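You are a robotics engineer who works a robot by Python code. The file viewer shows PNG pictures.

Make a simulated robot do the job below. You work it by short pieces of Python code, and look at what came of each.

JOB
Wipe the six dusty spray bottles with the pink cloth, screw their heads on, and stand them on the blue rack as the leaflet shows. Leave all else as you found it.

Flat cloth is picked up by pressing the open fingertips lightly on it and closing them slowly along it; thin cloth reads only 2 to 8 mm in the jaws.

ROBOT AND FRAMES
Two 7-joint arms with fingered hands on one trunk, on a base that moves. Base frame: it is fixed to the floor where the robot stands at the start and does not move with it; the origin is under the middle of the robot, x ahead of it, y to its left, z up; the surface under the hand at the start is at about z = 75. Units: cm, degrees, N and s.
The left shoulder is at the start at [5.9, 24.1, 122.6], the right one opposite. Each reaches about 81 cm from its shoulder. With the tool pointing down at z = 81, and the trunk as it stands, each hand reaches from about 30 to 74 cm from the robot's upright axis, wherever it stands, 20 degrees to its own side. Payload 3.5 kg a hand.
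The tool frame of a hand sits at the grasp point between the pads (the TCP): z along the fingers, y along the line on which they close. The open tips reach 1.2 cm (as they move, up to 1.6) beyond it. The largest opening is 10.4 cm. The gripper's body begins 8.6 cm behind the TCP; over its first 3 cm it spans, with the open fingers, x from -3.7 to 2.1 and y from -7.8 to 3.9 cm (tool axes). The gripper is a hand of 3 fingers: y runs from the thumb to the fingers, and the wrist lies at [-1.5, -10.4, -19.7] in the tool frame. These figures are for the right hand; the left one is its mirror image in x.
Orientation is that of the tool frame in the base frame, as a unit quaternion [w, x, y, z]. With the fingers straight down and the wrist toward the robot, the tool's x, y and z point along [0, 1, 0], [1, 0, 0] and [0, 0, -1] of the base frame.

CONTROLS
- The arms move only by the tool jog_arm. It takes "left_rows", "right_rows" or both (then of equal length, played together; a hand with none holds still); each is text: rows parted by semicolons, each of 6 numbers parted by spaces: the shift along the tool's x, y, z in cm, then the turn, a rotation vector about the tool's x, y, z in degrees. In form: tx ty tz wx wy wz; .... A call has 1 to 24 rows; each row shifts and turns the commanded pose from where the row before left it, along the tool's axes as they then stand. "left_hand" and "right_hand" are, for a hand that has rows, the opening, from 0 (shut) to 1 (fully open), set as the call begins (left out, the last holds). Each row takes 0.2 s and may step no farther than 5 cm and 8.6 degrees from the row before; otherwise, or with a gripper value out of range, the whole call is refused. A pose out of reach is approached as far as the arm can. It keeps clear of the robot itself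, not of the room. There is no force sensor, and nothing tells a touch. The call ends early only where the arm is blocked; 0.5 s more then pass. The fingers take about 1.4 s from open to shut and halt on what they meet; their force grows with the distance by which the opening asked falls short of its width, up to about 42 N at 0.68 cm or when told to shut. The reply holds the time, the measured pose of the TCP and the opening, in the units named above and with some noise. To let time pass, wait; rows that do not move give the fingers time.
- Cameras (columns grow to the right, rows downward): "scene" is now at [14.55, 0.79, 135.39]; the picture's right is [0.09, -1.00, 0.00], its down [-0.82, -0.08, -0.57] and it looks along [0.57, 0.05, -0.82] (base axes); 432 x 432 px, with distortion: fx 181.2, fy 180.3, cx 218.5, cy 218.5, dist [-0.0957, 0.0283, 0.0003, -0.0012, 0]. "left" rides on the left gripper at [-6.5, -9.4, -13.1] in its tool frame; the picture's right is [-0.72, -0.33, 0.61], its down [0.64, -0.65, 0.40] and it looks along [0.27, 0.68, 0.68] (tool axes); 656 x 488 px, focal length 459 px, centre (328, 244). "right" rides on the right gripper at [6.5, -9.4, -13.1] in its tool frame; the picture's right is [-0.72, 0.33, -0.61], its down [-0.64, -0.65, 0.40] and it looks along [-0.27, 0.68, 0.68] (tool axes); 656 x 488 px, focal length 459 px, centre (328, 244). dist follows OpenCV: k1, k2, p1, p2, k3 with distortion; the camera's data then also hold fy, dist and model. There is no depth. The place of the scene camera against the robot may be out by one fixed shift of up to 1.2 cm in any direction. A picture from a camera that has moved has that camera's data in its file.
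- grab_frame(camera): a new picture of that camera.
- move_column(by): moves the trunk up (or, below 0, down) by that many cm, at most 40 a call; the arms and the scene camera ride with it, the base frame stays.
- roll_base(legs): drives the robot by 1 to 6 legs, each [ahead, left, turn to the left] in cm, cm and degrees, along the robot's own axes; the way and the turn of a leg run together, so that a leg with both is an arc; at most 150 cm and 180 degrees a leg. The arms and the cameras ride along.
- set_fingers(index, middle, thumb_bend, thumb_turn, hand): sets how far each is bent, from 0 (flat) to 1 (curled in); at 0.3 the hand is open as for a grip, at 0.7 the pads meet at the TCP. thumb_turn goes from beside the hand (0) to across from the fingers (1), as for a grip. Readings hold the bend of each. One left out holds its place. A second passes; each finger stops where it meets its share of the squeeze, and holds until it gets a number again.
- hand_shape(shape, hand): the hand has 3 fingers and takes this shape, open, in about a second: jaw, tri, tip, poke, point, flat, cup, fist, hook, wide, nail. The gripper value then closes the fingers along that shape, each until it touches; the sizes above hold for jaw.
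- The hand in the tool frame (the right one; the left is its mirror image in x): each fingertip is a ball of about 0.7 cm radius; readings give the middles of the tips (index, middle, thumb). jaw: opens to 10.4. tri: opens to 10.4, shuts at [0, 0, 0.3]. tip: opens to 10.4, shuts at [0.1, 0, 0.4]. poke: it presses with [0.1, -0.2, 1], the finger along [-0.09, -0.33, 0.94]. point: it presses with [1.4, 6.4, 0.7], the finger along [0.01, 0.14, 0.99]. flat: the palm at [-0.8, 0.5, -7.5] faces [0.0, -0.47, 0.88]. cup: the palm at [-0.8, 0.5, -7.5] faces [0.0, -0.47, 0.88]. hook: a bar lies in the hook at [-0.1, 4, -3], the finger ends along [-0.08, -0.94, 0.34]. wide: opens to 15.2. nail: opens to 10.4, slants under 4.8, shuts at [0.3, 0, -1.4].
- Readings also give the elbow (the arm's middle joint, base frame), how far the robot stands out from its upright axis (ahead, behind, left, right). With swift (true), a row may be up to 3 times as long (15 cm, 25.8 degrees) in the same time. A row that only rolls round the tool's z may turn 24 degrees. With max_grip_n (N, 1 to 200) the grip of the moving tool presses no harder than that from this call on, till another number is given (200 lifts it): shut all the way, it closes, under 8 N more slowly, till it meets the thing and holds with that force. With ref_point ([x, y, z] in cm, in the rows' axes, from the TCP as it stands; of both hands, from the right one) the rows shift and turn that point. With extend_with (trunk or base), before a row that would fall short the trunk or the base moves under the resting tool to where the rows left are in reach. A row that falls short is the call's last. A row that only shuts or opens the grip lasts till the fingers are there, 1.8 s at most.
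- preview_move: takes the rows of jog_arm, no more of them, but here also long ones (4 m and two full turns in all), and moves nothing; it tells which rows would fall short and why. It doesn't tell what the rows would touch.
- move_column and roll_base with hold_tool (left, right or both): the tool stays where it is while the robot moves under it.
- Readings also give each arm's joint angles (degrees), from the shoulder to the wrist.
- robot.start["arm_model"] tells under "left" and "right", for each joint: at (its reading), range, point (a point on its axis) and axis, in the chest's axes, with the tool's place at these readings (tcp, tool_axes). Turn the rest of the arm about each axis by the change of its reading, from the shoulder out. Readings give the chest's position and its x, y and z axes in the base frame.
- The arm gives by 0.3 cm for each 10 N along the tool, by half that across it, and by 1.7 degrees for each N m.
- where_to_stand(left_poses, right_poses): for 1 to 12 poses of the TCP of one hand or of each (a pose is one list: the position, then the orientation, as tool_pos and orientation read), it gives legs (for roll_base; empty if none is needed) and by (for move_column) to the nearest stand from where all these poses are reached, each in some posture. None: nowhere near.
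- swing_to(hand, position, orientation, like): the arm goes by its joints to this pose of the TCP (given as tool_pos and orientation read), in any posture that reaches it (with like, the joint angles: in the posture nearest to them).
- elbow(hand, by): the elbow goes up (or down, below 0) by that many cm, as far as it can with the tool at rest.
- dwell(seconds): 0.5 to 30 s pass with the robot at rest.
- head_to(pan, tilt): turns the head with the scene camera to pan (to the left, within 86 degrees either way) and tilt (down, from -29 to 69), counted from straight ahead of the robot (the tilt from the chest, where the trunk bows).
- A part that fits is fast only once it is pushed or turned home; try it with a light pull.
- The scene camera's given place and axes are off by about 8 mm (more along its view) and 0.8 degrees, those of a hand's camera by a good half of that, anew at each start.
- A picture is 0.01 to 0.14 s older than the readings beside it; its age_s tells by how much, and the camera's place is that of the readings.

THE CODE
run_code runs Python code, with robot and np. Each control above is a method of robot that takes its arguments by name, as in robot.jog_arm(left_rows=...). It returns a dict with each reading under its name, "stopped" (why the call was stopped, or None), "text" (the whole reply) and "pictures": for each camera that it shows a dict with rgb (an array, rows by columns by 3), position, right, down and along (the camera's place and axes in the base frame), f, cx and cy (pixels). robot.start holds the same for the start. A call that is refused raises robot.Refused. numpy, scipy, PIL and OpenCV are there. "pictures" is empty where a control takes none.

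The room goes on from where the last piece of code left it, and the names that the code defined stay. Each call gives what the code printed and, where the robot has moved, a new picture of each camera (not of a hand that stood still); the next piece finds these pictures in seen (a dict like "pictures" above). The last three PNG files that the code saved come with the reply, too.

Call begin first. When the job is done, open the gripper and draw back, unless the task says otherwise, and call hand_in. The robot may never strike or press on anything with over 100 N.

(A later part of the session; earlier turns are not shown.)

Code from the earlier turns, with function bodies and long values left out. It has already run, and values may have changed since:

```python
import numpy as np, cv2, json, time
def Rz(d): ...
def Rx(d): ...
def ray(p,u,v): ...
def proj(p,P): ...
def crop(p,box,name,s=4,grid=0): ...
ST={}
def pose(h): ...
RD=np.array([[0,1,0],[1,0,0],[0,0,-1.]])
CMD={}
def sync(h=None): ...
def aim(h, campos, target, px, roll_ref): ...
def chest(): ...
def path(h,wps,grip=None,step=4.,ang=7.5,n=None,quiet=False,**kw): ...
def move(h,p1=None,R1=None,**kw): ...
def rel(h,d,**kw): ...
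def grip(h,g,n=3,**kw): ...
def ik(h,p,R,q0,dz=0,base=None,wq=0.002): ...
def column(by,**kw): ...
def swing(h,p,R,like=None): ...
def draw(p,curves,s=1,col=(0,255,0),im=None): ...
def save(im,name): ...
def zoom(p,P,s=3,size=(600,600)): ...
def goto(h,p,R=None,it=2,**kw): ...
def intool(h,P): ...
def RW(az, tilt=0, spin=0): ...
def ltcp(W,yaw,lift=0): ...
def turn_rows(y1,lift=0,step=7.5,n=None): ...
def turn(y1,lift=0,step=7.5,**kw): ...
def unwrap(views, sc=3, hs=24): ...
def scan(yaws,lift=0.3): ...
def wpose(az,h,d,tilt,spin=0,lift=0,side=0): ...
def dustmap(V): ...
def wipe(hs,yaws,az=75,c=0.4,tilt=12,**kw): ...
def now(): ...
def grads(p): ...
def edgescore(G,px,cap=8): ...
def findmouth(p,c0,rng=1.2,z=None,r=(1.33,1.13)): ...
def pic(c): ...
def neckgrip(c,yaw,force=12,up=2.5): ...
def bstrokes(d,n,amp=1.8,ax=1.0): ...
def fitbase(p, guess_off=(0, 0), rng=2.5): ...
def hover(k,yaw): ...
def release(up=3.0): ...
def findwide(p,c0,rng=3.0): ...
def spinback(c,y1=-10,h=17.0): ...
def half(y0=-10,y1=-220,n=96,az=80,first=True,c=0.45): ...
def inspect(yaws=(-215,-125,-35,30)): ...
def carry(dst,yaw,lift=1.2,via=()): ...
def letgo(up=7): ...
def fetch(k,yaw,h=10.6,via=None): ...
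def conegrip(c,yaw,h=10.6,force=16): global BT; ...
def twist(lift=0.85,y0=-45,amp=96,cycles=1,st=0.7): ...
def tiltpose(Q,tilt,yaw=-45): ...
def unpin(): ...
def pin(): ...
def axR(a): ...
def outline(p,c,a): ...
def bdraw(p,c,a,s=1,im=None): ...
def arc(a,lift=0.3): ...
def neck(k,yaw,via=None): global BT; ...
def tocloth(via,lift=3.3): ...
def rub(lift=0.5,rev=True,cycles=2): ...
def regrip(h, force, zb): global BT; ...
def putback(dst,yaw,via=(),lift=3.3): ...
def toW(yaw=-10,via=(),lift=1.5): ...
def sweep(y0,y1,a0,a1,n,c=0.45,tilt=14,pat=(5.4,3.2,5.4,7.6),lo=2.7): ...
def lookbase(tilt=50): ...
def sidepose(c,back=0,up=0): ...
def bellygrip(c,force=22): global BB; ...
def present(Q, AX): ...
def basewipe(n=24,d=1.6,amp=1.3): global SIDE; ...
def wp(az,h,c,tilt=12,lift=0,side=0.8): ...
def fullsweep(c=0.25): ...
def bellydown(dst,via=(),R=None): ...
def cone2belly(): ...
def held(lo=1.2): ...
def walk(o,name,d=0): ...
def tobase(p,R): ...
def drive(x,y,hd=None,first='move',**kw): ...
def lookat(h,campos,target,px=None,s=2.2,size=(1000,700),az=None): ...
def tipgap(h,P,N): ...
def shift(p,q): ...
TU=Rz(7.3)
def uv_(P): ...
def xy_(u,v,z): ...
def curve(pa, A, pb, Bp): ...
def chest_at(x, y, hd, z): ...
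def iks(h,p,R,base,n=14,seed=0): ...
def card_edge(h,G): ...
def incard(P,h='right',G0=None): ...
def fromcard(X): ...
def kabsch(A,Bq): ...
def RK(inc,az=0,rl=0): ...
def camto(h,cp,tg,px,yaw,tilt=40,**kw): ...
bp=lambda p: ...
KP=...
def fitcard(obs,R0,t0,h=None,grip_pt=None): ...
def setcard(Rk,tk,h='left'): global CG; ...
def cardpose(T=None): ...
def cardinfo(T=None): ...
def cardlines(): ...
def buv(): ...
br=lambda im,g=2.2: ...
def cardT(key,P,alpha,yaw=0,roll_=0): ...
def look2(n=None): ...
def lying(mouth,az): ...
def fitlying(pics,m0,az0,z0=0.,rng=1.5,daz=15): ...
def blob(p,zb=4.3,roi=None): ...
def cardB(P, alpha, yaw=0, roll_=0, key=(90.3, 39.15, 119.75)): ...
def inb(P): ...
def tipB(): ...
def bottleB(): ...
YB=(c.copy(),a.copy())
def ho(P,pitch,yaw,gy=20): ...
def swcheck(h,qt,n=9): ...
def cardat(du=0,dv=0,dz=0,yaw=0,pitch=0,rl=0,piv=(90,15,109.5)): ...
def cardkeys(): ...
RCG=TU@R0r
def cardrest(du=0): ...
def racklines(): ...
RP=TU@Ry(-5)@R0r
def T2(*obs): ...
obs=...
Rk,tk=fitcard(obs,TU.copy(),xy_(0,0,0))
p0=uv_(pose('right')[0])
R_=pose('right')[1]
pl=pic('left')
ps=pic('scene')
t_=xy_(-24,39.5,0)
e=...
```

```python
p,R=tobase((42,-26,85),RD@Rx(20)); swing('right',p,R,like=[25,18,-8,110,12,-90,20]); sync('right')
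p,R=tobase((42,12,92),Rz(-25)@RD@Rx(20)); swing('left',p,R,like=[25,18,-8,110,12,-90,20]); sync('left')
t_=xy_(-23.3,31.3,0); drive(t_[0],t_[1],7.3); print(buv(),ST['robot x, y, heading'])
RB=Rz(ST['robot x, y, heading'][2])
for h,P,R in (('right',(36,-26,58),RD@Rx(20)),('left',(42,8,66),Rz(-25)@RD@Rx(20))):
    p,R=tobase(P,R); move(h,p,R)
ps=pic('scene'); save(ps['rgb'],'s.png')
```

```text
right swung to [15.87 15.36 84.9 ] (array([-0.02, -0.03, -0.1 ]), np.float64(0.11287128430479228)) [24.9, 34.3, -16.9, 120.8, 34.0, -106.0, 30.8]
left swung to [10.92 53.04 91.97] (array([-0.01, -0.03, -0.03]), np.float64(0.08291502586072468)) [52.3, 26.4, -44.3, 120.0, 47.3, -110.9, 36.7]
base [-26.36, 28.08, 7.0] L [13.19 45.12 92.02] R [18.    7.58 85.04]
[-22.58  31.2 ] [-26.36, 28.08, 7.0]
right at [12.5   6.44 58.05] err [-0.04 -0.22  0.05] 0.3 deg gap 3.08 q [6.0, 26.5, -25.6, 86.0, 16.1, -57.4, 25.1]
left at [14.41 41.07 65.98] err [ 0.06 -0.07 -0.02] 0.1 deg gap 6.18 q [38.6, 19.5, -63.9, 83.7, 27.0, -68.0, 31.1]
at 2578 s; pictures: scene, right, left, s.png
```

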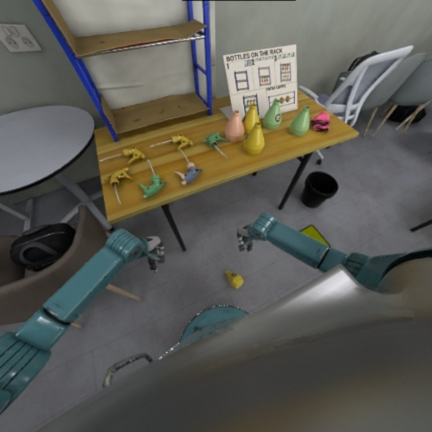

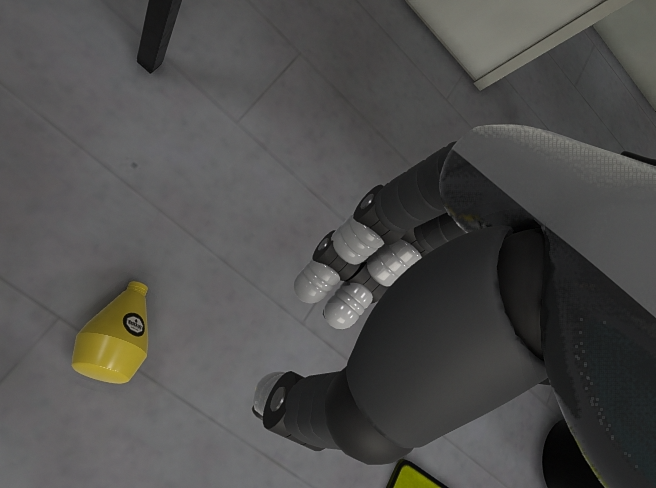

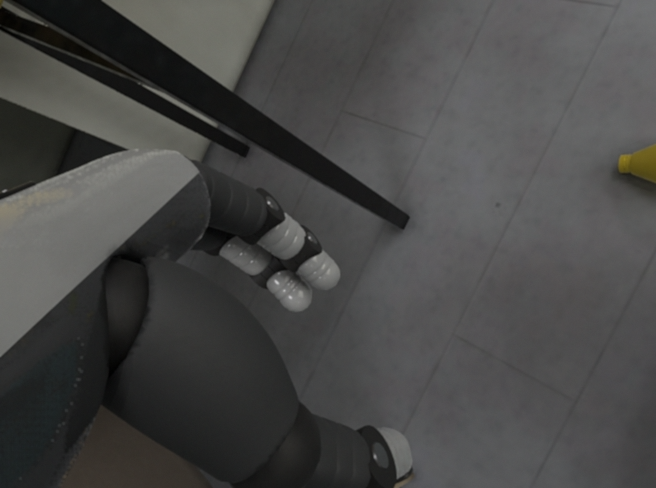

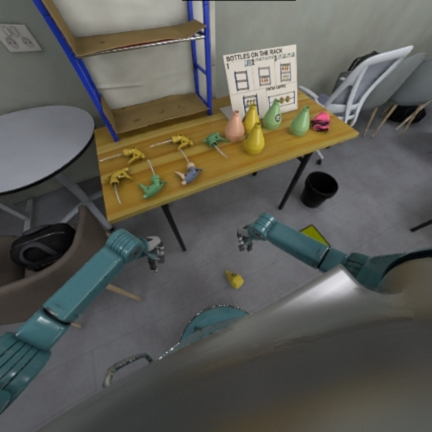

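```python
column(-28)
print(ST['trunk travel left (down, up)'],ST['chest position'],ST['chest axes'],inb(pose('right')[0]),inb(pose('left')[0]),ST['right_joint angles'],ST['left_joint angles'])
sync('right'); sync('left')
def upd_(r):
    for k,v in r.items():
        if k not in ('pictures','text'): ST[k]=v
    return r
r=upd_(robot.hand_shape(shape='flat',hand='right')); print(r['text'][:900])
for b in (0.0,0.1,0.2):
    r=upd_(robot.set_fingers(index=b,middle=b,hand='right')); print(b,ST['right_fingertips'],ST['right_bend'])
c=chest(); print('shoulder',inb(c[0]+c[1]@np.array(robot.start['arm_model']['right']['joints'][1]['point'])) if 'joints' in robot.start['arm_model']['right'] else robot.start['arm_model']['right'])
```

```text
chest [-9.95, 30.3, 90.64] [0.8745, 0.1115, -0.472] L [14.21 41.18 38.21] R [12.62  6.64 30.09]
[-0.1, 75.3] [-9.95, 30.3, 90.64] [[0.8745, 0.1115, -0.472], [-0.1265, 0.992, 0.0], [0.4683, 0.0597, 0.8816]] [ 36.08 -26.03  30.09] [41.86  8.06 38.21] [1.8, 23.8, -14.5, 103.4, 7.7, -55.6, 22.9] [29.6, 17.5, -46.5, 107.4, 6.4, -79.9, 23.9]
time: 2584.8
left_tool_pos: [14.2, 41.18, 38.19]
left_orientation: [-0.141, 0.797, 0.578, -0.104]
left_finger_gap: 6.18
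left_shape: jaw
left_bend: [0.46, 0.46, 0.46, 0.99]
left_fingertips: [[-0.57, 3.84, 0.36], [1.13, 3.89, 0.33], [0.01, -3.93, 0.28]]
left_joint angles: [29.6, 17.6, -46.5, 107.3, 6.4, -79.8, 23.9]
left_elbow: [-9.44, 61.75, 60.54]
right_tool_pos: [12.51, 6.66, 29.96]
right_orientation: [-0.114, 0.652, 0.738, -0.129]
right_finger_gap: 9.59
right_shape: flat
right_bend: [0.06, 0.02, 0.72, 0.24]
right_fingertips: [[1.05, 9.1, -1.83], [-1.14, 10.3, -1.63], [4.54, 5.29, -4.48]]
right_joint angles: [1.8, 23.8, -14.5, 103.3, 7.7, -55.6, 22.9]
right_elbow: [-13.45, -6.27, 63.83]
trunk travel left (down, up): [-0.1, 75.3]
robot x, y, heading: [-26.36, 28.08, 7.0]
stands out: [50.2, 24.0, 38.0, 42.4]
chest position: [-9.95, 30.3, 90.64]
chest axes: [[0.8745, 0.1115, -0.4721], [-0.
0.0 [[1.24, 9.67, -2.41], [-1.1, 10.84, -2.08], [3.99, 5.71, -4.8]] [0.0, 0.0, 0.32, 0.0]
0.1 [[1.06, 8.69, -1.36], [-1.08, 10.43, -1.68], [3.95, 5.71, -4.69]] [0.08, 0.01, 0.32, 0.0]
0.2 [[0.86, 7.38, -0.4], [-1.08, 8.81, -0.39], [4.08, 5.69, -4.79]] [0.2, 0.12, 0.33, 0.04]
shoulder {'at': [45.29, 29.81, -39.59, 101.82, 24.02, -83.9, 40.26], 'range': [[-66.0, 170.0], [-23.0, 147.0], [-147.0, 147.0], [2.0, 144.0], [-164.0, 164.0], [-115.0, 115.0], [-172.0, 172.0]], 'point': [[2.0, -17.35, 0.0], [2.0, -24.05, 0.0], [7.58, -28.55, -5.52], [22.8, -37.46, -17.48], [30.55, -32.8, -15.06], [42.38, -20.62, -6.67], [46.15, -20.62, -10.68]], 'axis': [[0.0, -1.0, 0.0], [-0.7036, 0.0, -0.7106], [0.6166, -0.4971, -0.6105], [0.1762, -0.6686, 0.7224], [0.6247, 0.6431, 0.4429], [0.4706, -0.7627, 0.4436], [0.6859, 0.0, -0.7277]], 'slides': [False, False, False, False, False, False, False], 'tcp': [54.93, -19.12, -25.13], 'tool_axes': [[-0.0005, 1.0, -0.0005], [0.9939, 0.0005, 0.1098], [0.1098, -0.0004, -0.9939]]}
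at 2588 s; pictures: scene, right, left
```

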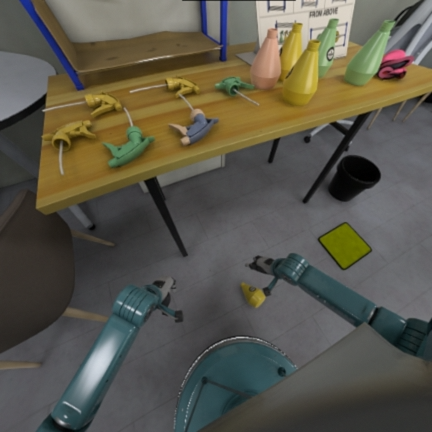

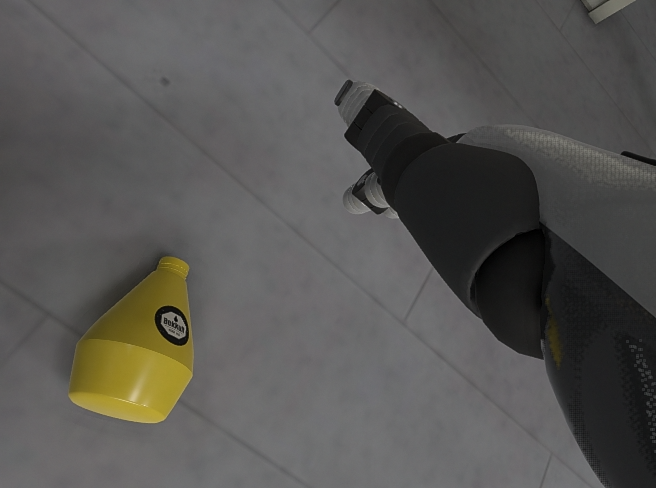

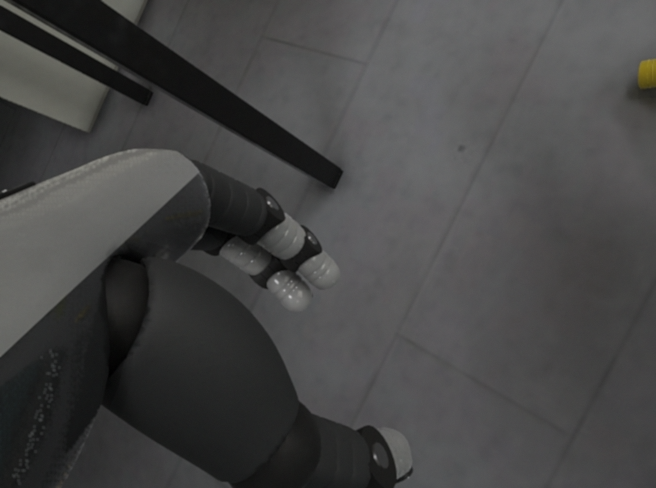

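```python
r=upd_(robot.set_fingers(index=0.06,middle=0.27,thumb_bend=0.3,thumb_turn=1.0,hand='right'))
r=upd_(robot.dwell(seconds=0.6))
print(ST['right_fingertips'],ST['right_bend'])
W=np.array([-1.5,-10.4,-19.7])
for t in ST['right_fingertips']: print(np.linalg.norm(np.array(t)-W))
c_,a_=YB; print(inb(c_),RB.T@a_)
for cp in [(46,8,36),(50,4,40),(44,4,34)]:
  for yaw in (-60,-90,-120):
    p,R=aim('left',bp(cp),bp((28,-26,6)),(480,200),RB@Rz(yaw)@RD@Rx(25))
    q,e,m=ik('left',p,R,np.array(ST['left_joint angles']))
    print(cp,yaw,inb(p).round(1),(RB.T@R[:,2]).round(2),q.round(0),round(e,2),round(m))
```

```text
[[1.02, 8.74, -1.51], [-1.07, 6.74, 0.31], [7.15, 1.49, -2.72]] [0.08, 0.25, 0.33, 0.28]
26.52482045179571
26.350798849370772
22.461411353697258
[ 28.69 -25.69   5.75] [ 0.91  0.28 -0.32]
(46, 8, 36) -60 [45.2 -1.7 21.6] [-0.6  -0.13 -0.79] [ 59. -13. -46.   2.  85. -60. -85.] 9.78 0
(46, 8, 36) -90 [46.5 -4.1 23.5] [-0.35 -0.14 -0.93] [ 56.  -7. -57.  22.  90. -59. -98.] 7.9 16
(46, 8, 36) -120 [46.4 -6.2 26. ] [-0.09 -0.24 -0.97] [  58.   -9.  -61.   20.   96.  -59. -124.] 4.62 14
(50, 4, 40) -60 [48.  -3.8 24.6] [-0.64  0.   -0.77] [ 58.  -9. -52.  21.  73. -64. -61.] 9.85 14
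(50, 4, 40) -90 [49.2 -6.5 26.1] [-0.4  -0.01 -0.92] [ 65. -18. -55.   5.  82. -62. -95.] 8.9 3
(50, 4, 40) -120 [49.1 -8.9 28.4] [-0.14 -0.12 -0.98] [  67.  -21.  -58.    2.   87.  -62. -121.] 6.37 0
(44, 4, 34) -60 [43.3 -5.3 19.4] [-0.59 -0.11 -0.8 ] [ 50.  -8. -57.  25.  86. -51. -70.] 10.75 15
(44, 4, 34) -90 [44.6 -7.8 21.2] [-0.34 -0.12 -0.93] [ 53. -13. -57.  17.  87. -54. -99.] 10.21 10
(44, 4, 34) -120 [ 44.5 -10.   23.7] [-0.08 -0.22 -0.97] [  55.  -14.  -62.   17.   93.  -54. -124.] 7.01 9
at 2590 s; pictures: scene, right
```

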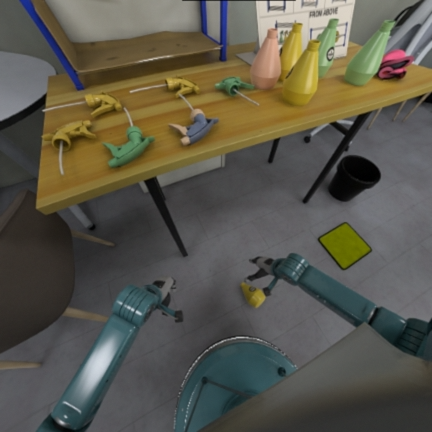

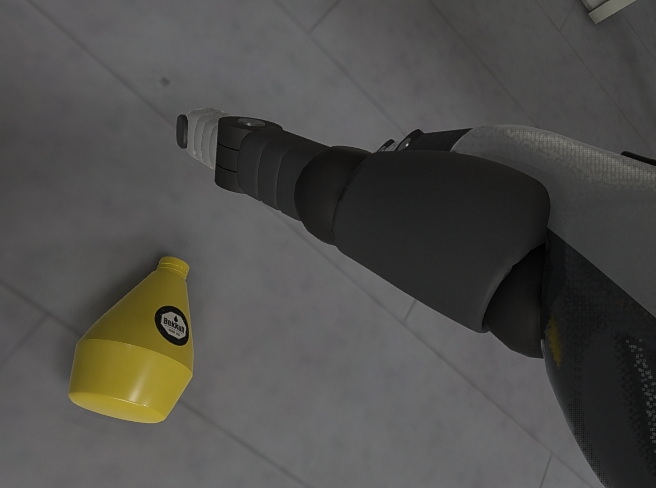

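```python
r=upd_(robot.hand_shape(shape='jaw',hand='right')); r=upd_(robot.dwell(seconds=1.5)); print(ST['right_fingertips'],ST['right_bend'])
r=upd_(robot.set_fingers(index=0.04,middle=0.26,hand='right')); r=upd_(robot.dwell(seconds=0.8))
print(ST['right_fingertips'],ST['right_bend'])
for t in ST['right_fingertips']: print(np.linalg.norm(np.array(t)-W))
out=[]
for cp in [(36,12,36),(38,10,40),(34,14,34),(40,8,44)]:
  for yaw in (-30,-60,-90,-120,-150):
   for px in ((480,200),(520,120),(540,300)):
    p,R=aim('left',bp(cp),bp((28,-26,6)),px,RB@Rz(yaw)@RD@Rx(25))
    q,e,m=ik('left',p,R,np.array(ST['left_joint angles']))
    if e<0.2: out.append((cp,yaw,px,inb(p).round(1),q.round(0),round(m)))
for o in out: print(o)
```

```text
[[0.61, 5.8, 0.32], [-1.13, 6.06, 0.37], [-0.03, -5.86, 0.18]] [0.31, 0.3, 0.3, 0.97]
[[0.98, 6.74, -0.12], [-1.12, 6.44, 0.28], [-0.03, -5.86, 0.18]] [0.23, 0.26, 0.34, 0.97]
26.140130068536383
26.132937071825662
20.44472792677858
((36, 12, 36), -60, (520, 120), array([40.6,  3.7, 21.5]), array([ 46.,   3., -47.,  29.,  88., -43., -82.]), 26)
((36, 12, 36), -90, (480, 200), array([40.2, -0.6, 24.9]), array([  45.,    4.,  -51.,   40.,   92.,  -49., -104.]), 27)
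((36, 12, 36), -90, (520, 120), array([42.6,  1.2, 24.1]), array([ 44.,   9., -56.,  48.,  89., -37., -93.]), 32)
((36, 12, 36), -90, (540, 300), array([39.8, -2.8, 27.8]), array([  44.,    1.,  -39.,   33.,   97.,  -61., -117.]), 24)
((36, 12, 36), -120, (480, 200), array([39.9, -2.6, 27.4]), array([  67.,   13., -112.,   59.,  -21.,   21.,   36.]), 35)
((36, 12, 36), -120, (520, 120), array([42.8, -1.5, 27.5]), array([  69.,   15., -115.,   62.,    9.,   12.,   12.]), 32)
((36, 12, 36), -120, (540, 300), array([37.6, -4.3, 30.3]), array([ 61.,  14., -99.,  55., -30.,  38.,  34.]), 37)
((36, 12, 36), -150, (480, 200), array([38.1, -4.1, 29.8]), array([  71.,   15., -121.,   72.,   -3.,   11.,   -4.]), 26)
((36, 12, 36), -150, (520, 120), array([41. , -3.9, 30.9]), array([  65.,   20., -110.,   74.,    5.,    8.,  -17.]), 37)
((36, 12, 36), -150, (540, 300), array([34.3, -4.8, 31.7]), array([  65.,   18., -109.,   70.,  -36.,   29.,   15.]), 38)
((38, 10, 40), -30, (480, 200), array([37.9,  2.5, 24.3]), array([ 47.,   2., -44.,  27.,  84., -53., -54.]), 25)
((38, 10, 40), -30, (520, 120), array([38.7,  5.1, 23.3]), array([ 45.,   7., -49.,  40.,  72., -49., -39.]), 30)
((38, 10, 40), -30, (540, 300), array([40.3,  0.9, 25.4]), array([ 43.,   3., -35.,  31.,  91., -50., -58.]), 26)
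((38, 10, 40), -60, (480, 200), array([40.5,  0.6, 25.6]), array([ 49.,   4., -54.,  37.,  87., -50., -71.]), 27)
((38, 10, 40), -60, (520, 120), array([42.1,  2.9, 24.7]), array([ 48.,   9., -58.,  47.,  76., -43., -55.]), 32)
((38, 10, 40), -60, (540, 300), array([41.7, -1.7, 27.6]), array([ 46.,   2., -40.,  34.,  93., -54., -82.]), 25)
((38, 10, 40), -90, (480, 200), array([41.6, -1.7, 27.7]), array([ 49.,   8., -60.,  51.,  85., -48., -84.]), 31)
((38, 10, 40), -90, (520, 120), array([44.1,  0. , 27.1]), array([ 49.,  12., -65.,  58.,  77., -38., -70.]), 35)
((38, 10, 40), -90, (540, 300), array([41.3, -4.1, 30.4]), array([ 46.,   5., -50.,  47.,  94., -56., -98.]), 28)
((38, 10, 40), -120, (480, 200), array([41.3, -3.9, 30.1]), array([ 50.,  13., -70.,  65.,  83., -42., -98.]), 36)
((38, 10, 40), -120, (520, 120), array([44.2, -3. , 30.2]), array([ 52.,  16., -76.,  69.,  78., -30., -86.]), 39)
((38, 10, 40), -120, (540, 300), array([39.1, -5.8, 32.8]), array([  46.,   10.,  -59.,   62.,   92.,  -55., -114.]), 33)
((38, 10, 40), -150, (480, 200), array([39.5, -5.6, 32.4]), array([  84.,    8., -133.,   77.,   19.,    6.,  -10.]), 14)
((38, 10, 40), -150, (520, 120), array([42.4, -5.5, 33.5]), array([  77.,   15., -120.,   80.,   43.,    1.,  -43.]), 27)
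((38, 10, 40), -150, (540, 300), array([35.8, -6.3, 34.3]), array([  76.,   13., -119.,   76.,  -34.,   24.,   28.]), 28)
((34, 14, 34), -60, (520, 120), array([39.3,  5. , 20.1]), array([  46.,    0.,  -36.,   19.,   92.,  -45., -100.]), 17)
((34, 14, 34), -90, (480, 200), array([38.9,  0.8, 23.8]), array([  41.,    5.,  -44.,   38.,   94.,  -50., -115.]), 28)
((34, 14, 34), -90, (520, 120), array([41.3,  2.7, 23. ]), array([  59.,   14., -104.,   46.,  -10.,   22.,   45.]), 37)
((34, 14, 34), -90, (540, 300), array([38.5, -1.2, 26.8]), array([  42.,    1.,  -32.,   29.,   98.,  -64., -127.]), 24)
((34, 14, 34), -120, (480, 200), array([38.6, -1. , 26.4]), array([  61.,   17., -107.,   58.,  -16.,   23.,   24.]), 40)
((34, 14, 34), -120, (520, 120), array([41.5,  0.2, 26.4]), array([  61.,   19., -106.,   61.,    4.,   15.,    7.]), 41)
((34, 14, 34), -120, (540, 300), array([36.2, -2.6, 29.3]), array([ 57.,  17., -97.,  55., -26.,  40.,  24.]), 40)
((34, 14, 34), -150, (480, 200), array([36.7, -2.4, 28.8]), array([  62.,   20., -111.,   71.,  -11.,   14.,   -8.]), 36)
((34, 14, 34), -150, (520, 120), array([39.6, -2. , 30. ]), array([ 55.,  24., -98.,  73.,  -9.,  13., -14.]), 47)
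((34, 14, 34), -150, (540, 300), array([32.8, -3. , 30.7]), array([  59.,   21., -103.,   70.,  -35.,   30.,    5.]), 44)
((40, 8, 44), -30, (480, 200), array([39.4,  1.9, 27.7]), array([ 47.,   8., -51.,  47.,  75., -55., -30.]), 31)
((40, 8, 44), -30, (520, 120), array([40.1,  4.5, 27. ]), array([ 47.,  11., -55.,  54.,  64., -55., -19.]), 34)
((40, 8, 44), -30, (540, 300), array([41.7,  0.1, 28.6]), array([ 42.,   9., -43.,  51.,  79., -48., -33.]), 32)
((40, 8, 44), -60, (480, 200), array([41.9, -0.2, 28.8]), array([ 50.,   6., -56.,  49.,  76., -54., -52.]), 29)
((40, 8, 44), -60, (520, 120), array([43.6,  2.1, 28.1]), array([ 50.,  10., -59.,  57.,  64., -51., -39.]), 33)
((40, 8, 44), -60, (540, 300), array([43.2, -2.6, 30.6]), array([ 48.,   7., -52.,  49.,  89., -50., -61.]), 30)
((40, 8, 44), -90, (480, 200), array([43.1, -2.7, 30.7]), array([ 54.,   8., -66.,  58.,  78., -51., -69.]), 31)
((40, 8, 44), -90, (520, 120), array([45.6, -1. , 30.2]), array([ 54.,  12., -67.,  64.,  66., -45., -55.]), 35)
((40, 8, 44), -90, (540, 300), array([42.7, -5.3, 33.1]), array([ 50.,   7., -57.,  55.,  90., -54., -82.]), 30)
((40, 8, 44), -120, (480, 200), array([42.7, -5.1, 32.9]), array([ 55.,  11., -72.,  69.,  75., -48., -84.]), 34)
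((40, 8, 44), -120, (520, 120), array([45.7, -4.3, 33.1]), array([ 55.,  14., -74.,  73.,  66., -39., -72.]), 37)
((40, 8, 44), -120, (540, 300), array([40.6, -7.1, 35.5]), array([  52.,   10.,  -65.,   66.,   89.,  -55., -100.]), 33)
((40, 8, 44), -150, (480, 200), array([40.9, -6.9, 35.1]), array([ 57.,  15., -81.,  80.,  72., -43., -99.]), 38)
((40, 8, 44), -150, (520, 120), array([43.8, -7.1, 36.2]), array([ 59.,  18., -85.,  83.,  67., -31., -89.]), 41)
((40, 8, 44), -150, (540, 300), array([37.3, -7.7, 37. ]), array([  54.,   14.,  -75.,   78.,   85.,  -54., -116.]), 37)
at 2595 s; pictures: scene, right
```

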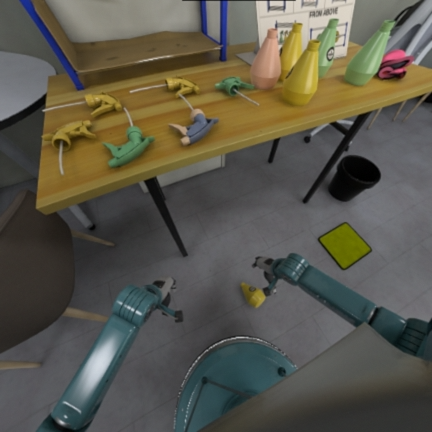

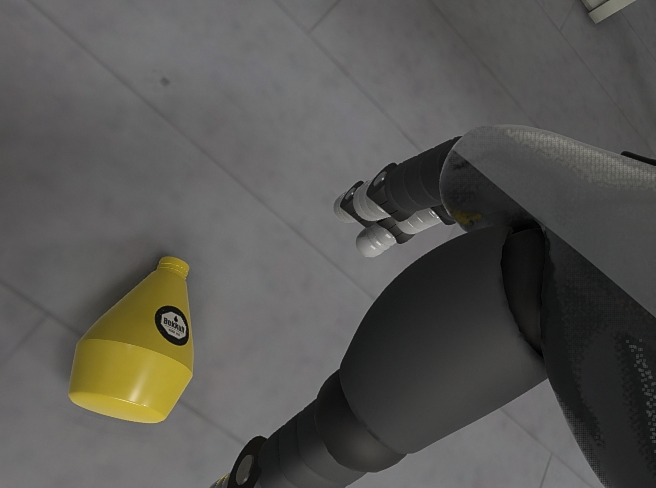

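```python
r=upd_(robot.dwell(seconds=1.0)); print(ST['right_fingertips'],ST['right_bend'])
r=upd_(robot.set_fingers(index=0.12,middle=0.24,hand='right')); print(ST['right_fingertips'],ST['right_bend'])
p,R=aim('left',bp((36,12,36)),bp((28,-26,6)),(520,120),RB@Rz(-90)@RD@Rx(25))
sync('left'); move('left',p,R)
print(ST['right_fingertips'],ST['right_bend'])
for t in ST['right_fingertips']: print(np.linalg.norm(np.array(t)-W))
pl=pic('left'); pr=pic('right')
c_,a_=YB
save(bdraw(pl,c_,a_),'l.png'); save(bdraw(pr,c_,a_),'r.png')
```

```text
[[0.89, 7.89, -0.8], [-1.12, 6.44, 0.28], [0.02, -5.96, 0.17]] [0.16, 0.26, 0.34, 0.97]
[[0.97, 8.53, -1.23], [-1.15, 6.91, 0.18], [-0.06, -5.89, 0.25]] [0.1, 0.24, 0.34, 0.98]
left at [15.89 34.51 23.78] err [ 0.09  0.09 -0.35] 0.5 deg gap 6.18 q [47.3, 10.2, -65.1, 45.6, 99.9, -33.6, -97.3]
[[0.94, 8.17, -0.98], [-1.15, 6.91, 0.18], [-0.06, -5.89, 0.25]] [0.11, 0.24, 0.34, 0.98]
26.48087800659185
26.362340563766338
20.504053257831732
at 2600 s; pictures: scene, right, left, l.png, r.png
```

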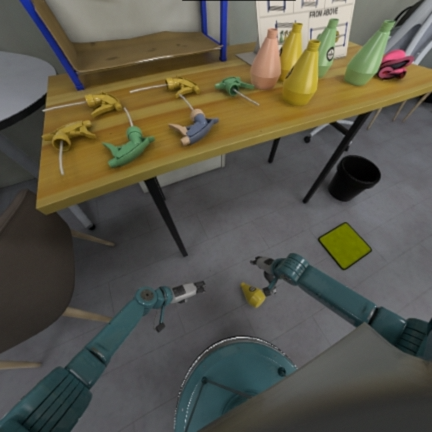

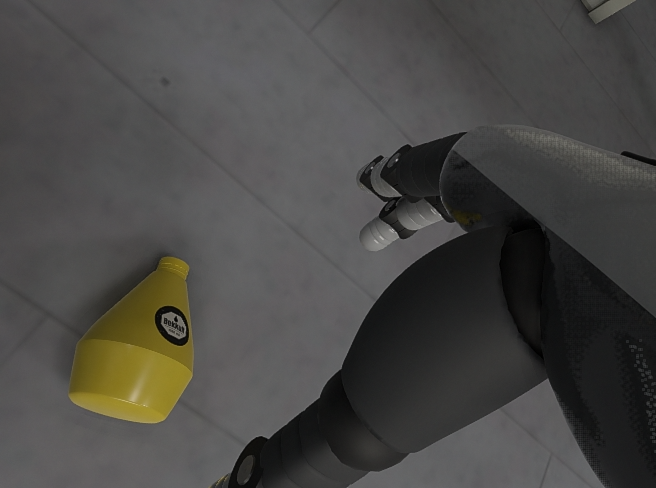

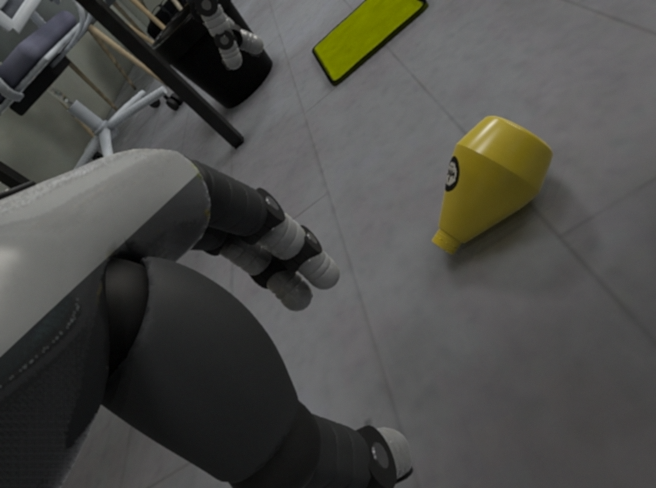

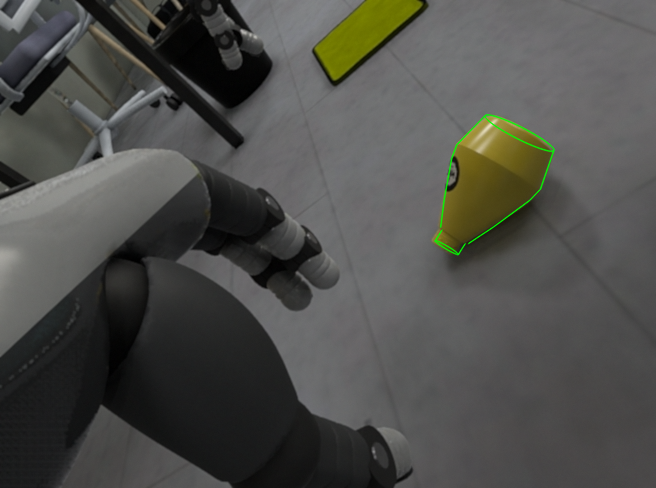

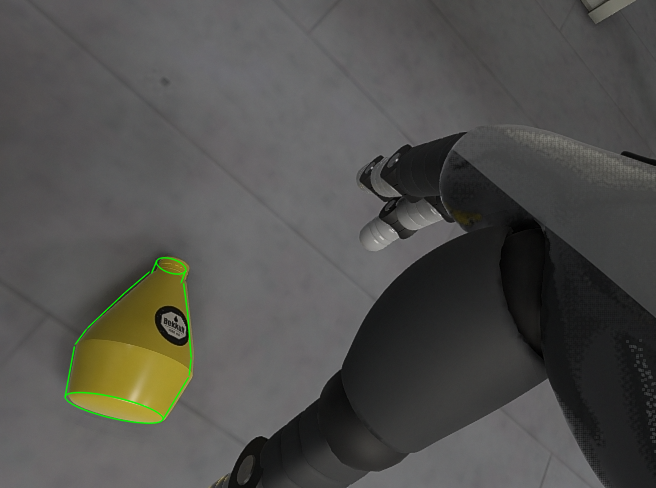

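```python
import cv2
from scipy.optimize import least_squares
from scipy.spatial.transform import Rotation as Rot
PROF=np.array([[0,0],[3.3,0],[3.62,0.3],[4.45,3.65],[1.58,11.45],[1.33,11.55],[1.33,12.9],[0,12.9]])
def sdf2(r,z,PR=None):
    PR=PROF if PR is None else PR
    d=np.full(r.shape,1e9)
    for (r0,z0),(r1,z1) in zip(PR[:-1],PR[1:]):
        e=np.array([r1-r0,z1-z0]); t=np.clip(((r-r0)*e[0]+(z-z0)*e[1])/(e@e),0,1)
        d=np.minimum(d,np.hypot(r-r0-t*e[0],z-z0-t*e[1]))
    ins=(z>0)&(z<PR[-1,1])&(r<np.interp(z,PR[1:-1,1],PR[1:-1,0]))
    return np.where(ins,-d,d)
def cmask(p,col='y'):
    hsv=cv2.cvtColor(np.ascontiguousarray(p['rgb']),cv2.COLOR_RGB2HSV).astype(int); H,S,V=hsv[...,0],hsv[...,1],hsv[...,2]
    if col=='y': return (H>=17)&(H<=32)&(S>110)&(V>35)
def rays(p,pts):
    D=np.array([ray(p,u,v)[1] for u,v in pts]); return D/np.linalg.norm(D,axis=1)[:,None]
def edgepts(p,c,a,col='y',step=3,excl=()):
    m=cmask(p,col).astype(np.uint8); m=cv2.morphologyEx(m,cv2.MORPH_OPEN,np.ones((2,2),np.uint8))
    n,lab,st,cen=cv2.connectedComponentsWithStats(m); q=proj(p,c+4.5*a)
    ok=[i for i in range(1,n) if st[i,4]>150]
    i=min(ok,key=lambda i:np.hypot(*(cen[i]-q)))
    cs_,_=cv2.findContours((lab==i).astype(np.uint8),cv2.RETR_EXTERNAL,cv2.CHAIN_APPROX_NONE)
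    P=max(cs_,key=len)[::step,0].astype(float); H,W_=m.shape
    P=P[(P[:,0]>1)&(P[:,0]<W_-2)&(P[:,1]>1)&(P[:,1]<H-2)]
    return P
def raydist(o,D,c,a):
    t0=D@(c+6*a-o); T=t0[:,None]+np.linspace(-8,8,81)[None]
    X=o+T[...,None]*D[:,None]-c; z=X@a; r=np.sqrt(np.maximum((X*X).sum(-1)-z*z,0))
    return sdf2(r,z).min(1)
def lowest(c,a): return min(c[2]+h*a[2]-r*np.sqrt(1-a[2]**2) for r,h in PROF)
def axis_(az,el): az,el=np.radians([az,el]); return np.array([np.cos(az)*np.cos(el),np.sin(az)*np.cos(el),np.sin(el)])
def fitb(pics,c,a,z0=0.0,wz=3.0,col='y'):
    data=[(np.array(p['position']),rays(p,edgepts(p,c,a,col))) for p in pics]
    e1=np.cross(a,[0,0,1.]) if abs(a[2])<0.95 else np.cross(a,[1.,0,0]); e1/=np.linalg.norm(e1); e2=np.cross(a,e1)
    def T(x):
        b=a+x[3]*e1+x[4]*e2; b/=np.linalg.norm(b); return c+4.5*a+x[:3]-4.5*b,b
    def res(x):
        cc,b=T(x); return np.concatenate([raydist(o,D,cc,b)+0.03 for o,D in data]+[[wz*(lowest(cc,b)-z0)]])
    o=least_squares(res,np.zeros(5),loss='soft_l1',f_scale=0.2,diff_step=None,x_scale=[1,1,1,.1,.1])
    o=least_squares(res,o.x,loss='cauchy',f_scale=0.08,x_scale=[1,1,1,.1,.1])
    cc,b=T(o.x); r=res(o.x)
    print('fit c',inb(cc).round(2),'az %.1f el %.1f low %.2f med %.2f'%(np.degrees(np.arctan2(b[1],b[0])),np.degrees(np.arcsin(b[2])),lowest(cc,b),np.median(abs(r))))
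    return cc,b
print(inb(c_),np.degrees(np.arctan2(a_[1],a_[0])))
fl=fitb([pl],c_,a_); fr=fitb([pr],c_,a_); fb=fitb([pl,pr],c_,a_,wz=0.1)
```

```text
[ 28.69 -25.69   5.75] 23.907705756011104
fit c [ 28.82 -25.82   5.23] az 25.9 el -14.7 low -0.01 med 0.05
fit c [ 28.84 -25.89   5.94] az 23.6 el -18.0 low 0.58 med 0.04
fit c [ 28.73 -25.97   5.19] az 23.5 el -16.9 low -0.13 med 0.08
at 2600 s; pictures: none, as the robot has not moved
```

```python
RB=Rz(ST['robot x, y, heading'][2])
def setplane(c,az):
    global E_,P0_,L_
    E_=axis_(az,0); L_=np.cross([0,0,1.],E_); P0_=np.array([c[0],c[1],0])+2.04*E_
setplane(bp((28.78,-25.95,5.38)),23.7)
def bpose2(th):
    t=np.radians(th); A=np.array([np.cos(t),np.sin(t)]); N=np.array([-np.sin(t),np.cos(t)])
    if th<=13.9: piv=np.array([0,0.]); b=(3.65,-4.45)
    else: piv=np.array([-3.55,0.]); b=(0.2,-3.6)
    c=piv-b[0]*A-b[1]*N
    return c,A,N,piv
def tipmid(th,h0=0.9,d=0.0):
    tips=np.array(ST['right_fingertips'][:2]); w=np.linalg.norm(tips[0]-tips[1])/2
    hc=h0+0.68*np.radians(th+18.6); r=3.55+hc*0.2466
    R=r+0.68; rho=np.sqrt(R*R-w*w)
    c,A,N,piv=bpose2(th); M=c+(hc-0.17)*A+rho*N
    u=(piv-M)/np.linalg.norm(piv-M)
    return M+d*u
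def handR(lean=0):
    tips=np.array(ST['right_fingertips'][:2]); m=tips.mean(0); d=tips[0]-tips[1]; d/=np.linalg.norm(d)
    v=m-W; v-=d*(v@d); v/=np.linalg.norm(v); n=np.cross(v,d)
    if n[2]<0: n=-n; 
    dn=Rot.from_rotvec(-L_*np.radians(lean)).as_matrix()
    V=dn@np.array([0,0,-1.]); Nn=dn@E_
    A=np.c_[v,n,np.cross(v,n)]; Bm=np.c_[V,Nn,np.cross(V,Nn)]
    return Bm@A.T,m
def hpose(sz,lean=0,lat=0):
    R,m=handR(lean); return P0_+sz[0]*E_+np.array([0,0,sz[1]])+lat*L_-R@m,R
R,m=handR(0); print((RB.T@R).round(2))
for th in (-18.6,-5,5,13.9,25,35,45,52,58):
    M=tipmid(th); p,R=hpose(M,3); s=iks('right',p,R,chest(),n=8)
    print(th,M.round(2),inb(p).round(1),'wrist',inb(p+R@W).round(1),[(x[0],x[1].tolist()) for x in s[:2]])
```

```text
[[ 0.83 -0.43  0.36]
 [-0.56 -0.62  0.56]
 [-0.02 -0.66 -0.75]]
-18.6 [0.   9.17] [ 34.  -20.6  14.1] wrist [ 29.1 -24.6  35.5] [(29.8, [50.0, 22.0, -117.0, 49.0, 12.0, -18.0, -131.0]), (28.8, [50.0, 22.0, -118.0, 49.0, 11.0, -18.0, -130.0])]
-5 [-1.99  8.94] [ 32.1 -21.2  13.9] wrist [ 27.2 -25.2  35.3] [(32.4, [47.0, 23.0, -115.0, 49.0, 6.0, -18.0, -129.0]), (31.4, [47.0, 23.0, -116.0, 49.0, 6.0, -18.0, -127.0])]
5 [-3.39  8.5 ] [ 30.7 -21.6  13.4] wrist [ 25.8 -25.6  34.8] [(34.2, [45.0, 23.0, -113.0, 48.0, 2.0, -17.0, -126.0]), (33.1, [45.0, 23.0, -114.0, 48.0, 2.0, -17.0, -125.0])]
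13.9 [-4.57  7.93] [ 29.6 -21.9  12.8] wrist [ 24.7 -26.   34.3] [(35.7, [42.0, 22.0, -111.0, 45.0, -2.0, -16.0, -124.0]), (34.7, [43.0, 22.0, -112.0, 45.0, -2.0, -16.0, -123.0])]
25 [-5.97  7.67] [ 28.2 -22.3  12.6] wrist [ 23.4 -26.4  34. ] [(37.9, [40.0, 23.0, -109.0, 44.0, -6.0, -16.0, -122.0]), (36.8, [40.0, 23.0, -110.0, 44.0, -7.0, -16.0, -121.0])]
35 [-7.19  7.23] [ 27.1 -22.7  12.1] wrist [ 22.2 -26.7  33.6] [(39.4, [38.0, 22.0, -107.0, 41.0, -11.0, -14.0, -119.0]), (38.9, [38.0, 22.0, -108.0, 41.0, -12.0, -14.0, -118.0])]
45 [-8.32  6.59] [ 26.  -23.   11.5] wrist [ 21.1 -27.   32.9] [(34.6, [35.0, 20.0, -104.0, 37.0, -17.0, -12.0, -116.0]), (34.6, [35.0, 20.0, -105.0, 37.0, -18.0, -12.0, -114.0])]
52 [-9.06  6.04] [ 25.3 -23.2  11. ] wrist [ 20.4 -27.3  32.4] [(29.2, [15.0, 7.0, -11.0, 31.0, 33.0, -14.0, 105.0]), (29.2, [33.0, 18.0, -101.0, 31.0, -25.0, -9.0, -111.0])]
58 [-9.64  5.5 ] [ 24.7 -23.4  10.4] wrist [ 19.8 -27.4  31.8] [(21.8, [19.0, 8.0, -24.0, 24.0, 47.0, -9.0, 103.0]), (21.8, [30.0, 15.0, -92.0, 24.0, -40.0, -5.0, -104.0])]
at 2600 s; pictures: none, as the robot has not moved
```

```python
M=tipmid(-18.6); p,R=hpose(M+[0,10],3)
qt,e,m=ik('right',p,R,np.array([45,28,-100,80,0,-25,-125.])); print(qt.round(0),e,m); swcheck('right',qt)
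q2,e,m=ik('right',p,R,np.array([15,20,-11,80,33,-14,105.])); print(q2.round(0),e,m); swcheck('right',q2)
for q in (qt,q2):
    for th in (-18.6,0,20,40,52,58):
        p_,R_=hpose(tipmid(th),3); q,e,m=ik('right',p_,R_,q); print(th,q.round(0),round(e,2),round(m))
```

```text
[  58.   41. -114.   89.   11.  -38. -135.] 0.0015131425055299472 32.68629284789789
0.0 [ 36. -26.  30.] | 0.12 [ 37. -21.  30.] | 0.25 [ 38. -18.  29.] | 0.38 [ 39. -15.  29.] | 0.5 [ 39. -14.  28.] | 0.62 [ 39. -13.  28.] | 0.75 [ 38. -14.  27.] | 0.88 [ 36. -17.  25.] | 1.0 [ 34. -21.  24.] | 
[ -1.  -0.   2.  89.   7. -56. 118.] 0.0007783234897436958 22.533978533665884
0.0 [ 36. -26.  30.] | 0.12 [ 36. -25.  29.] | 0.25 [ 36. -24.  29.] | 0.38 [ 36. -23.  28.] | 0.5 [ 36. -22.  27.] | 0.62 [ 36. -22.  27.] | 0.75 [ 35. -21.  26.] | 0.88 [ 35. -21.  25.] | 1.0 [ 34. -21.  24.] | 
-18.6 [  50.   22. -117.   49.   12.  -18. -131.] 0.0 30
0 [  46.   23. -114.   49.    4.  -18. -128.] 0.0 33
20 [  41.   23. -110.   45.   -4.  -16. -123.] 0.0 37
40 [  36.   21. -106.   39.  -14.  -13. -118.] 0.0 37
52 [  33.   18. -101.   31.  -25.   -9. -111.] 0.0 29
58 [  30.   15.  -93.   24.  -41.   -5. -102.] 0.0 22
-18.6 [ 16.  -0.   3.  49.  10. -33. 113.] 0.0 23
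0 [ 13.   0.   3.  49.  13. -30. 110.] 0.0 23
20 [ 12.   1.   3.  45.  17. -26. 107.] 0.0 24
40 [ 13.   3.   2.  39.  23. -21. 102.] 0.0 26
52 [ 15.   4.  -1.  31.  32. -16.  96.] 0.0 27
58 [ 18.   5.  -6.  24.  44. -12.  88.] 0.0 22
at 2600 s; pictures: none, as the robot has not moved
```

```python
swing('right',p,R,like=[float(v) for v in q2.round(0)]); sync('right')
def tipsW():
    p,R=pose('right'); return np.array([p+R@np.array(t) for t in ST['right_fingertips']])
def tipinfo():
    T=tipsW()[:2]; print('tips s,lat,z',[[round(float((t-P0_)@E_),2),round(float((t-P0_)@L_),2),round(float(t[2]),2)] for t in T],ST['right_bend'])
def tipcirc(p):
    out=[]
    for t in tipsW()[:2]:
        d=t-np.array(p['position']); d/=np.linalg.norm(d); a=np.cross(d,[0,0,1.]); a/=np.linalg.norm(a); b=np.cross(d,a)
        out.append(np.array([t+0.7*(np.cos(x)*a+np.sin(x)*b) for x in np.linspace(0,6.29,24)]))
    return out
p,R=hpose(M+[0,1.5],3); goto('right',p,R,it=2,step=2); tipinfo()
pl=pic('left'); pr=pic('right')
c_,a_=bp((28.78,-25.95,5.38)),axis_(23.7,-18.6)
def shot(name='l.png',box=(400,20,620,280)):
    global pl
    pl=pic('left'); im=np.array(draw(pl,tipcirc(pl),s=3)); save(im[box[1]*3:box[3]*3,box[0]*3:box[2]*3],name)
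shot(); save(draw(pr,tipcirc(pr),im=bdraw(pr,c_,a_)),'r.png')
```

```text
right swung to [ 9.85 11.66 24.15] (array([-0.02, -0.09,  0.07]), np.float64(0.26635965905117487)) [-0.8, 3.4, -2.3, 89.0, 8.0, -55.5, 123.5]
right goto [ 9.29 12.2  15.57] err [-0.11  0.03  0.  ] 0.2 q [13.7, 10.6, -19.6, 57.3, 14.1, -35.2, 129.1]
tips s,lat,z [[0.05, -1.3, 10.6], [-0.09, 1.53, 10.67]] [0.11, 0.24, 0.33, 0.99]
at 2608 s; pictures: scene, right, l.png, r.png
```

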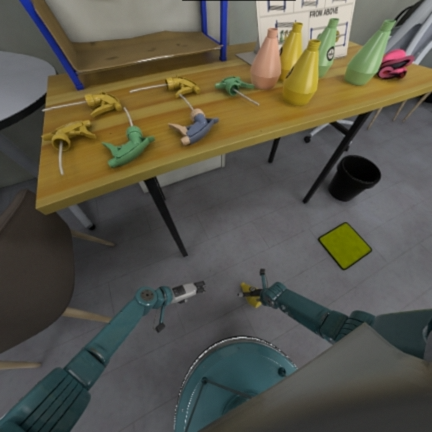

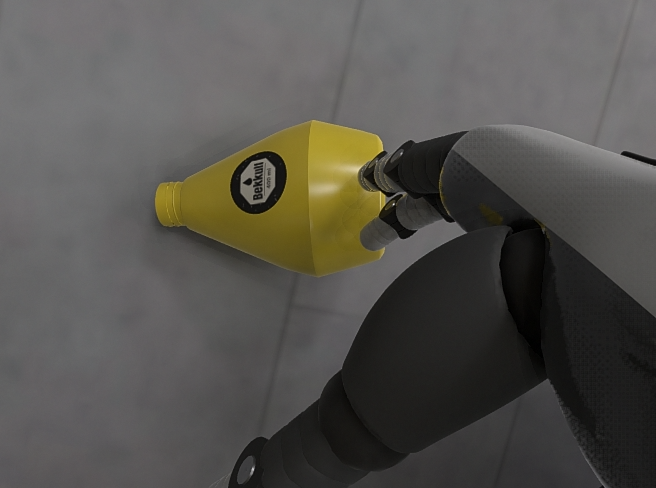

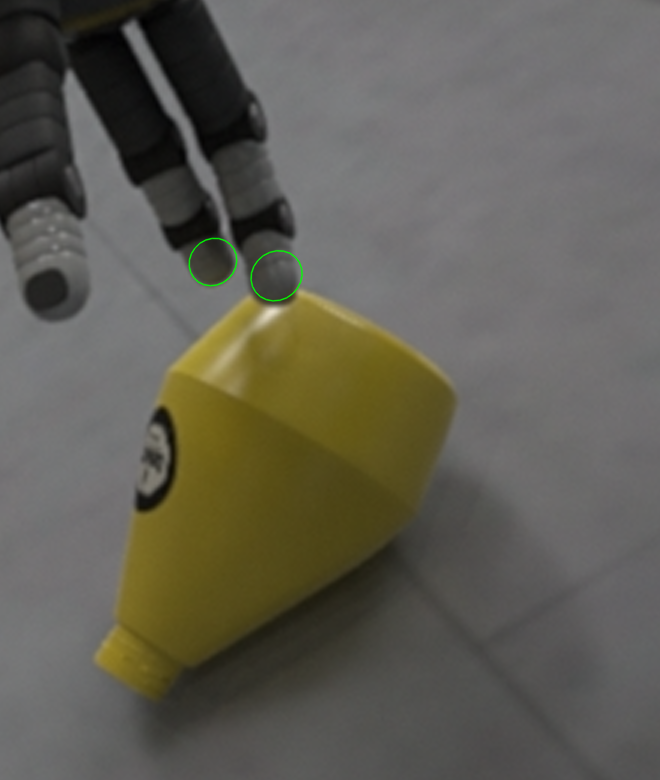

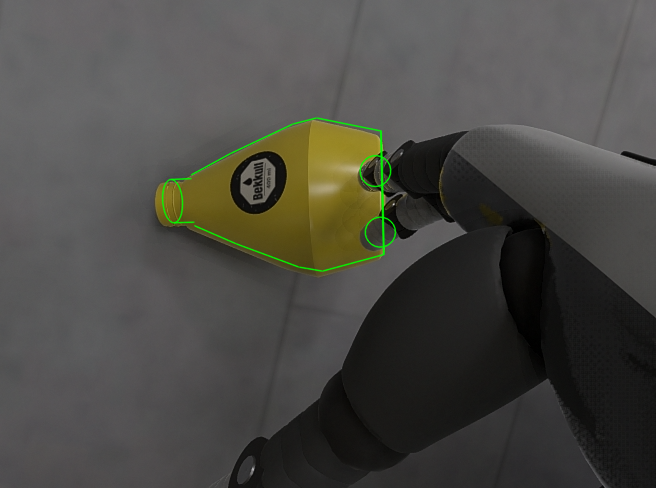

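```python
L=[]
for dz in (0.4,0.1,-0.2):
    p,R=hpose(M+[0.1,dz],3,0.1); goto('right',p,R,it=1,step=0.5); tipinfo()
    pl=pic('left'); L.append(np.array(draw(pl,[],s=4))[60*4:200*4,430*4:570*4]); fitb([pl],c_,a_)
save(np.hstack(L),'a.png')
```

```text
right goto [ 9.5  12.31 14.41] err [-0.13  0.07  0.  ] 0.4 q [15.7, 7.8, -17.6, 51.9, 9.8, -32.7, 132.3]
tips s,lat,z [[0.06, -1.08, 9.71], [-0.02, 1.63, 9.61]] [0.11, 0.24, 0.33, 0.99]
fit c [ 28.88 -25.73   5.24] az 25.5 el -14.9 low 0.00 med 0.06
right goto [ 9.81 11.95 14.23] err [-0.03  0.02  0.03] 0.3 q [16.9, 8.6, -18.0, 49.9, 15.6, -31.8, 129.6]
tips s,lat,z [[0.05, -1.21, 9.32], [0.11, 1.59, 9.2]] [0.11, 0.24, 0.33, 0.99]
fit c [ 28.86 -25.77   5.27] az 25.0 el -15.6 low 0.00 med 0.06
right goto [ 9.91 11.64 14.16] err [ 0.07 -0.09  0.06] 0.4 q [18.4, 10.1, -19.7, 47.9, 23.0, -31.5, 124.1]
tips s,lat,z [[-0.18, -1.58, 9.15], [0.16, 1.15, 9.31]] [0.1, 0.25, 0.33, 0.99]
fit c [ 28.9  -25.62   5.23] az 19.3 el -14.9 low -0.01 med 0.07
at 2615 s; pictures: scene, right, a.png
```

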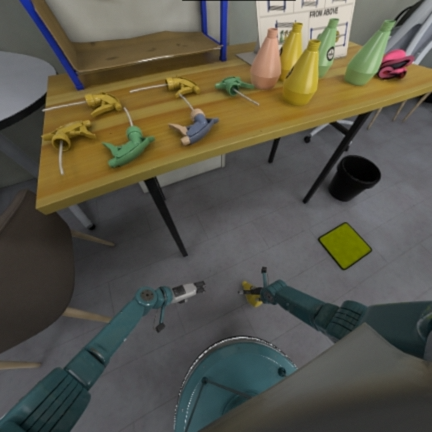

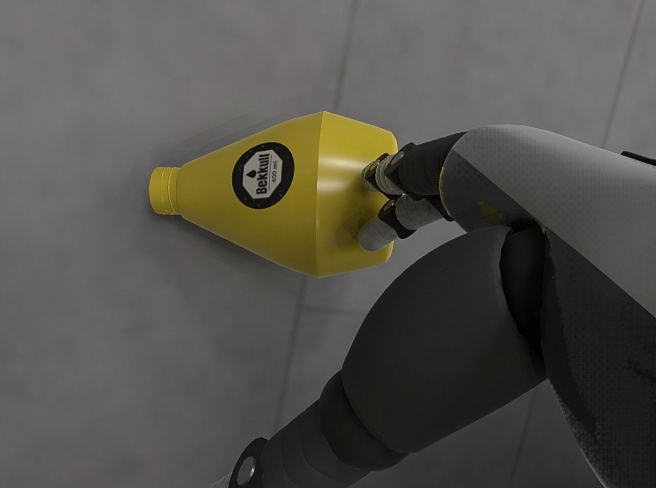

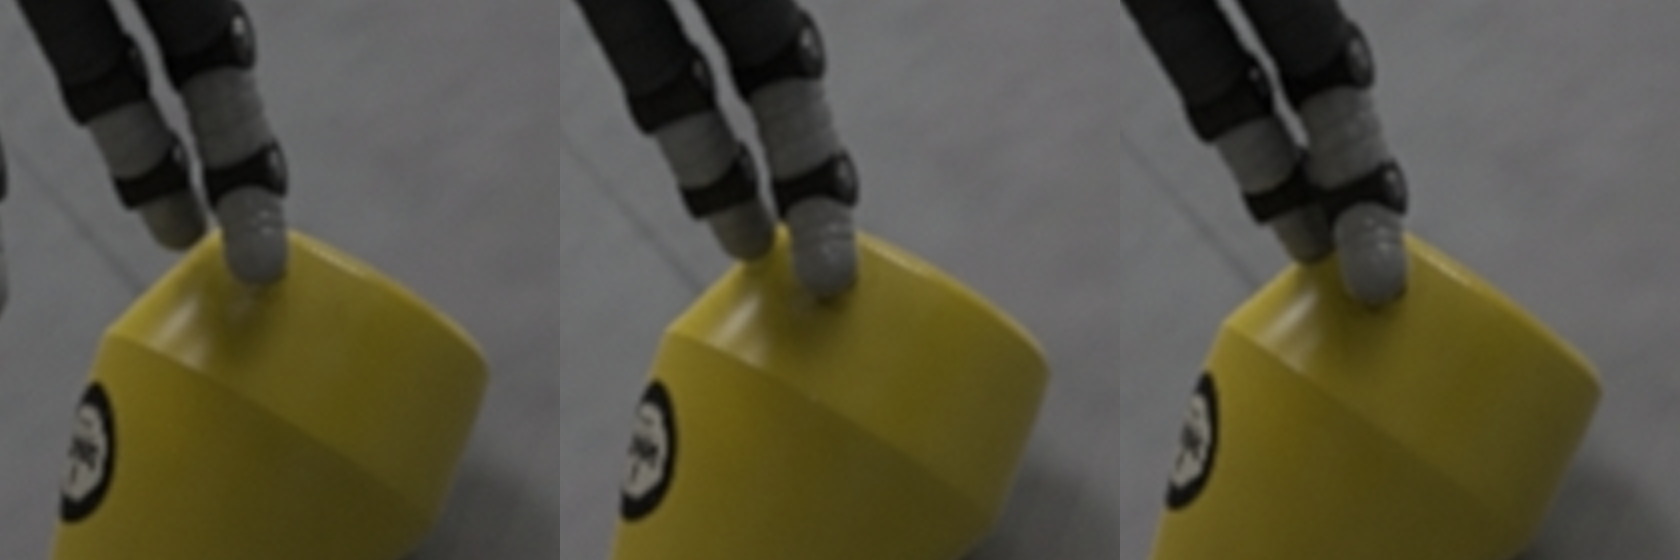

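```python
Rh_,m_h=handR(3)
TIP0=np.array(ST['right_fingertips'][:2])
def tipmid(th,h0=0.95,d=0.0):
    w=1.37
    hc=h0+0.68*np.radians(th+18.6); r=3.55+hc*0.2466
    R=r+0.68; rho=np.sqrt(R*R-w*w)
    c,A,N,piv=bpose2(th); M=c+(hc-0.17)*A+rho*N
    u=(piv-M)/np.linalg.norm(piv-M)
    return M+d*u
Rh_=CMD['right'][1].copy(); p_start=CMD['right'][0].copy(); M0=tipmid(-18.6)+[0.0,-0.1]
def hp(th,d): 
    M=tipmid(th,d=d)-M0; return p_start+M[0]*E_+np.array([0,0,M[1]]),Rh_
def stage(th0,th1,d=0.35):
    global c_,a_,pl
    ths=np.linspace(th0,th1,max(2,int(abs(th1-th0)/3)+1))
    path('right',[hp(t,d) for t in ths],step=1.0); tipinfo(); print('plan',tipmid(th1).round(2))
    pl=pic('left')
    c,A,N,piv=bpose2(th1); c0=P0_+c[0]*E_+[0,0,c[1]]
    c_,a_=fitb([pl],c0,axis_(22,th1))
    save(np.array(draw(pl,tipcirc(pl),s=3,im=None))[0:840,1200:1968],'l.png')
stage(-18.6,0)
```

```text
right at [ 7.24 10.84 13.45] err [-0.22  0.15 -0.01] 0.8 deg gap 12.98 q [16.6, 11.0, -21.4, 45.9, 24.9, -27.9, 124.0]
tips s,lat,z [[-3.1, -1.03, 8.45], [-2.53, 1.76, 8.58]] [0.11, 0.26, 0.33, 0.99]
plan [-2.65  8.76]
fit c [ 27.97 -26.51   3.49] az 28.0 el 14.4 low 0.06 med 0.11
at 2617 s; pictures: scene, right, l.png
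```

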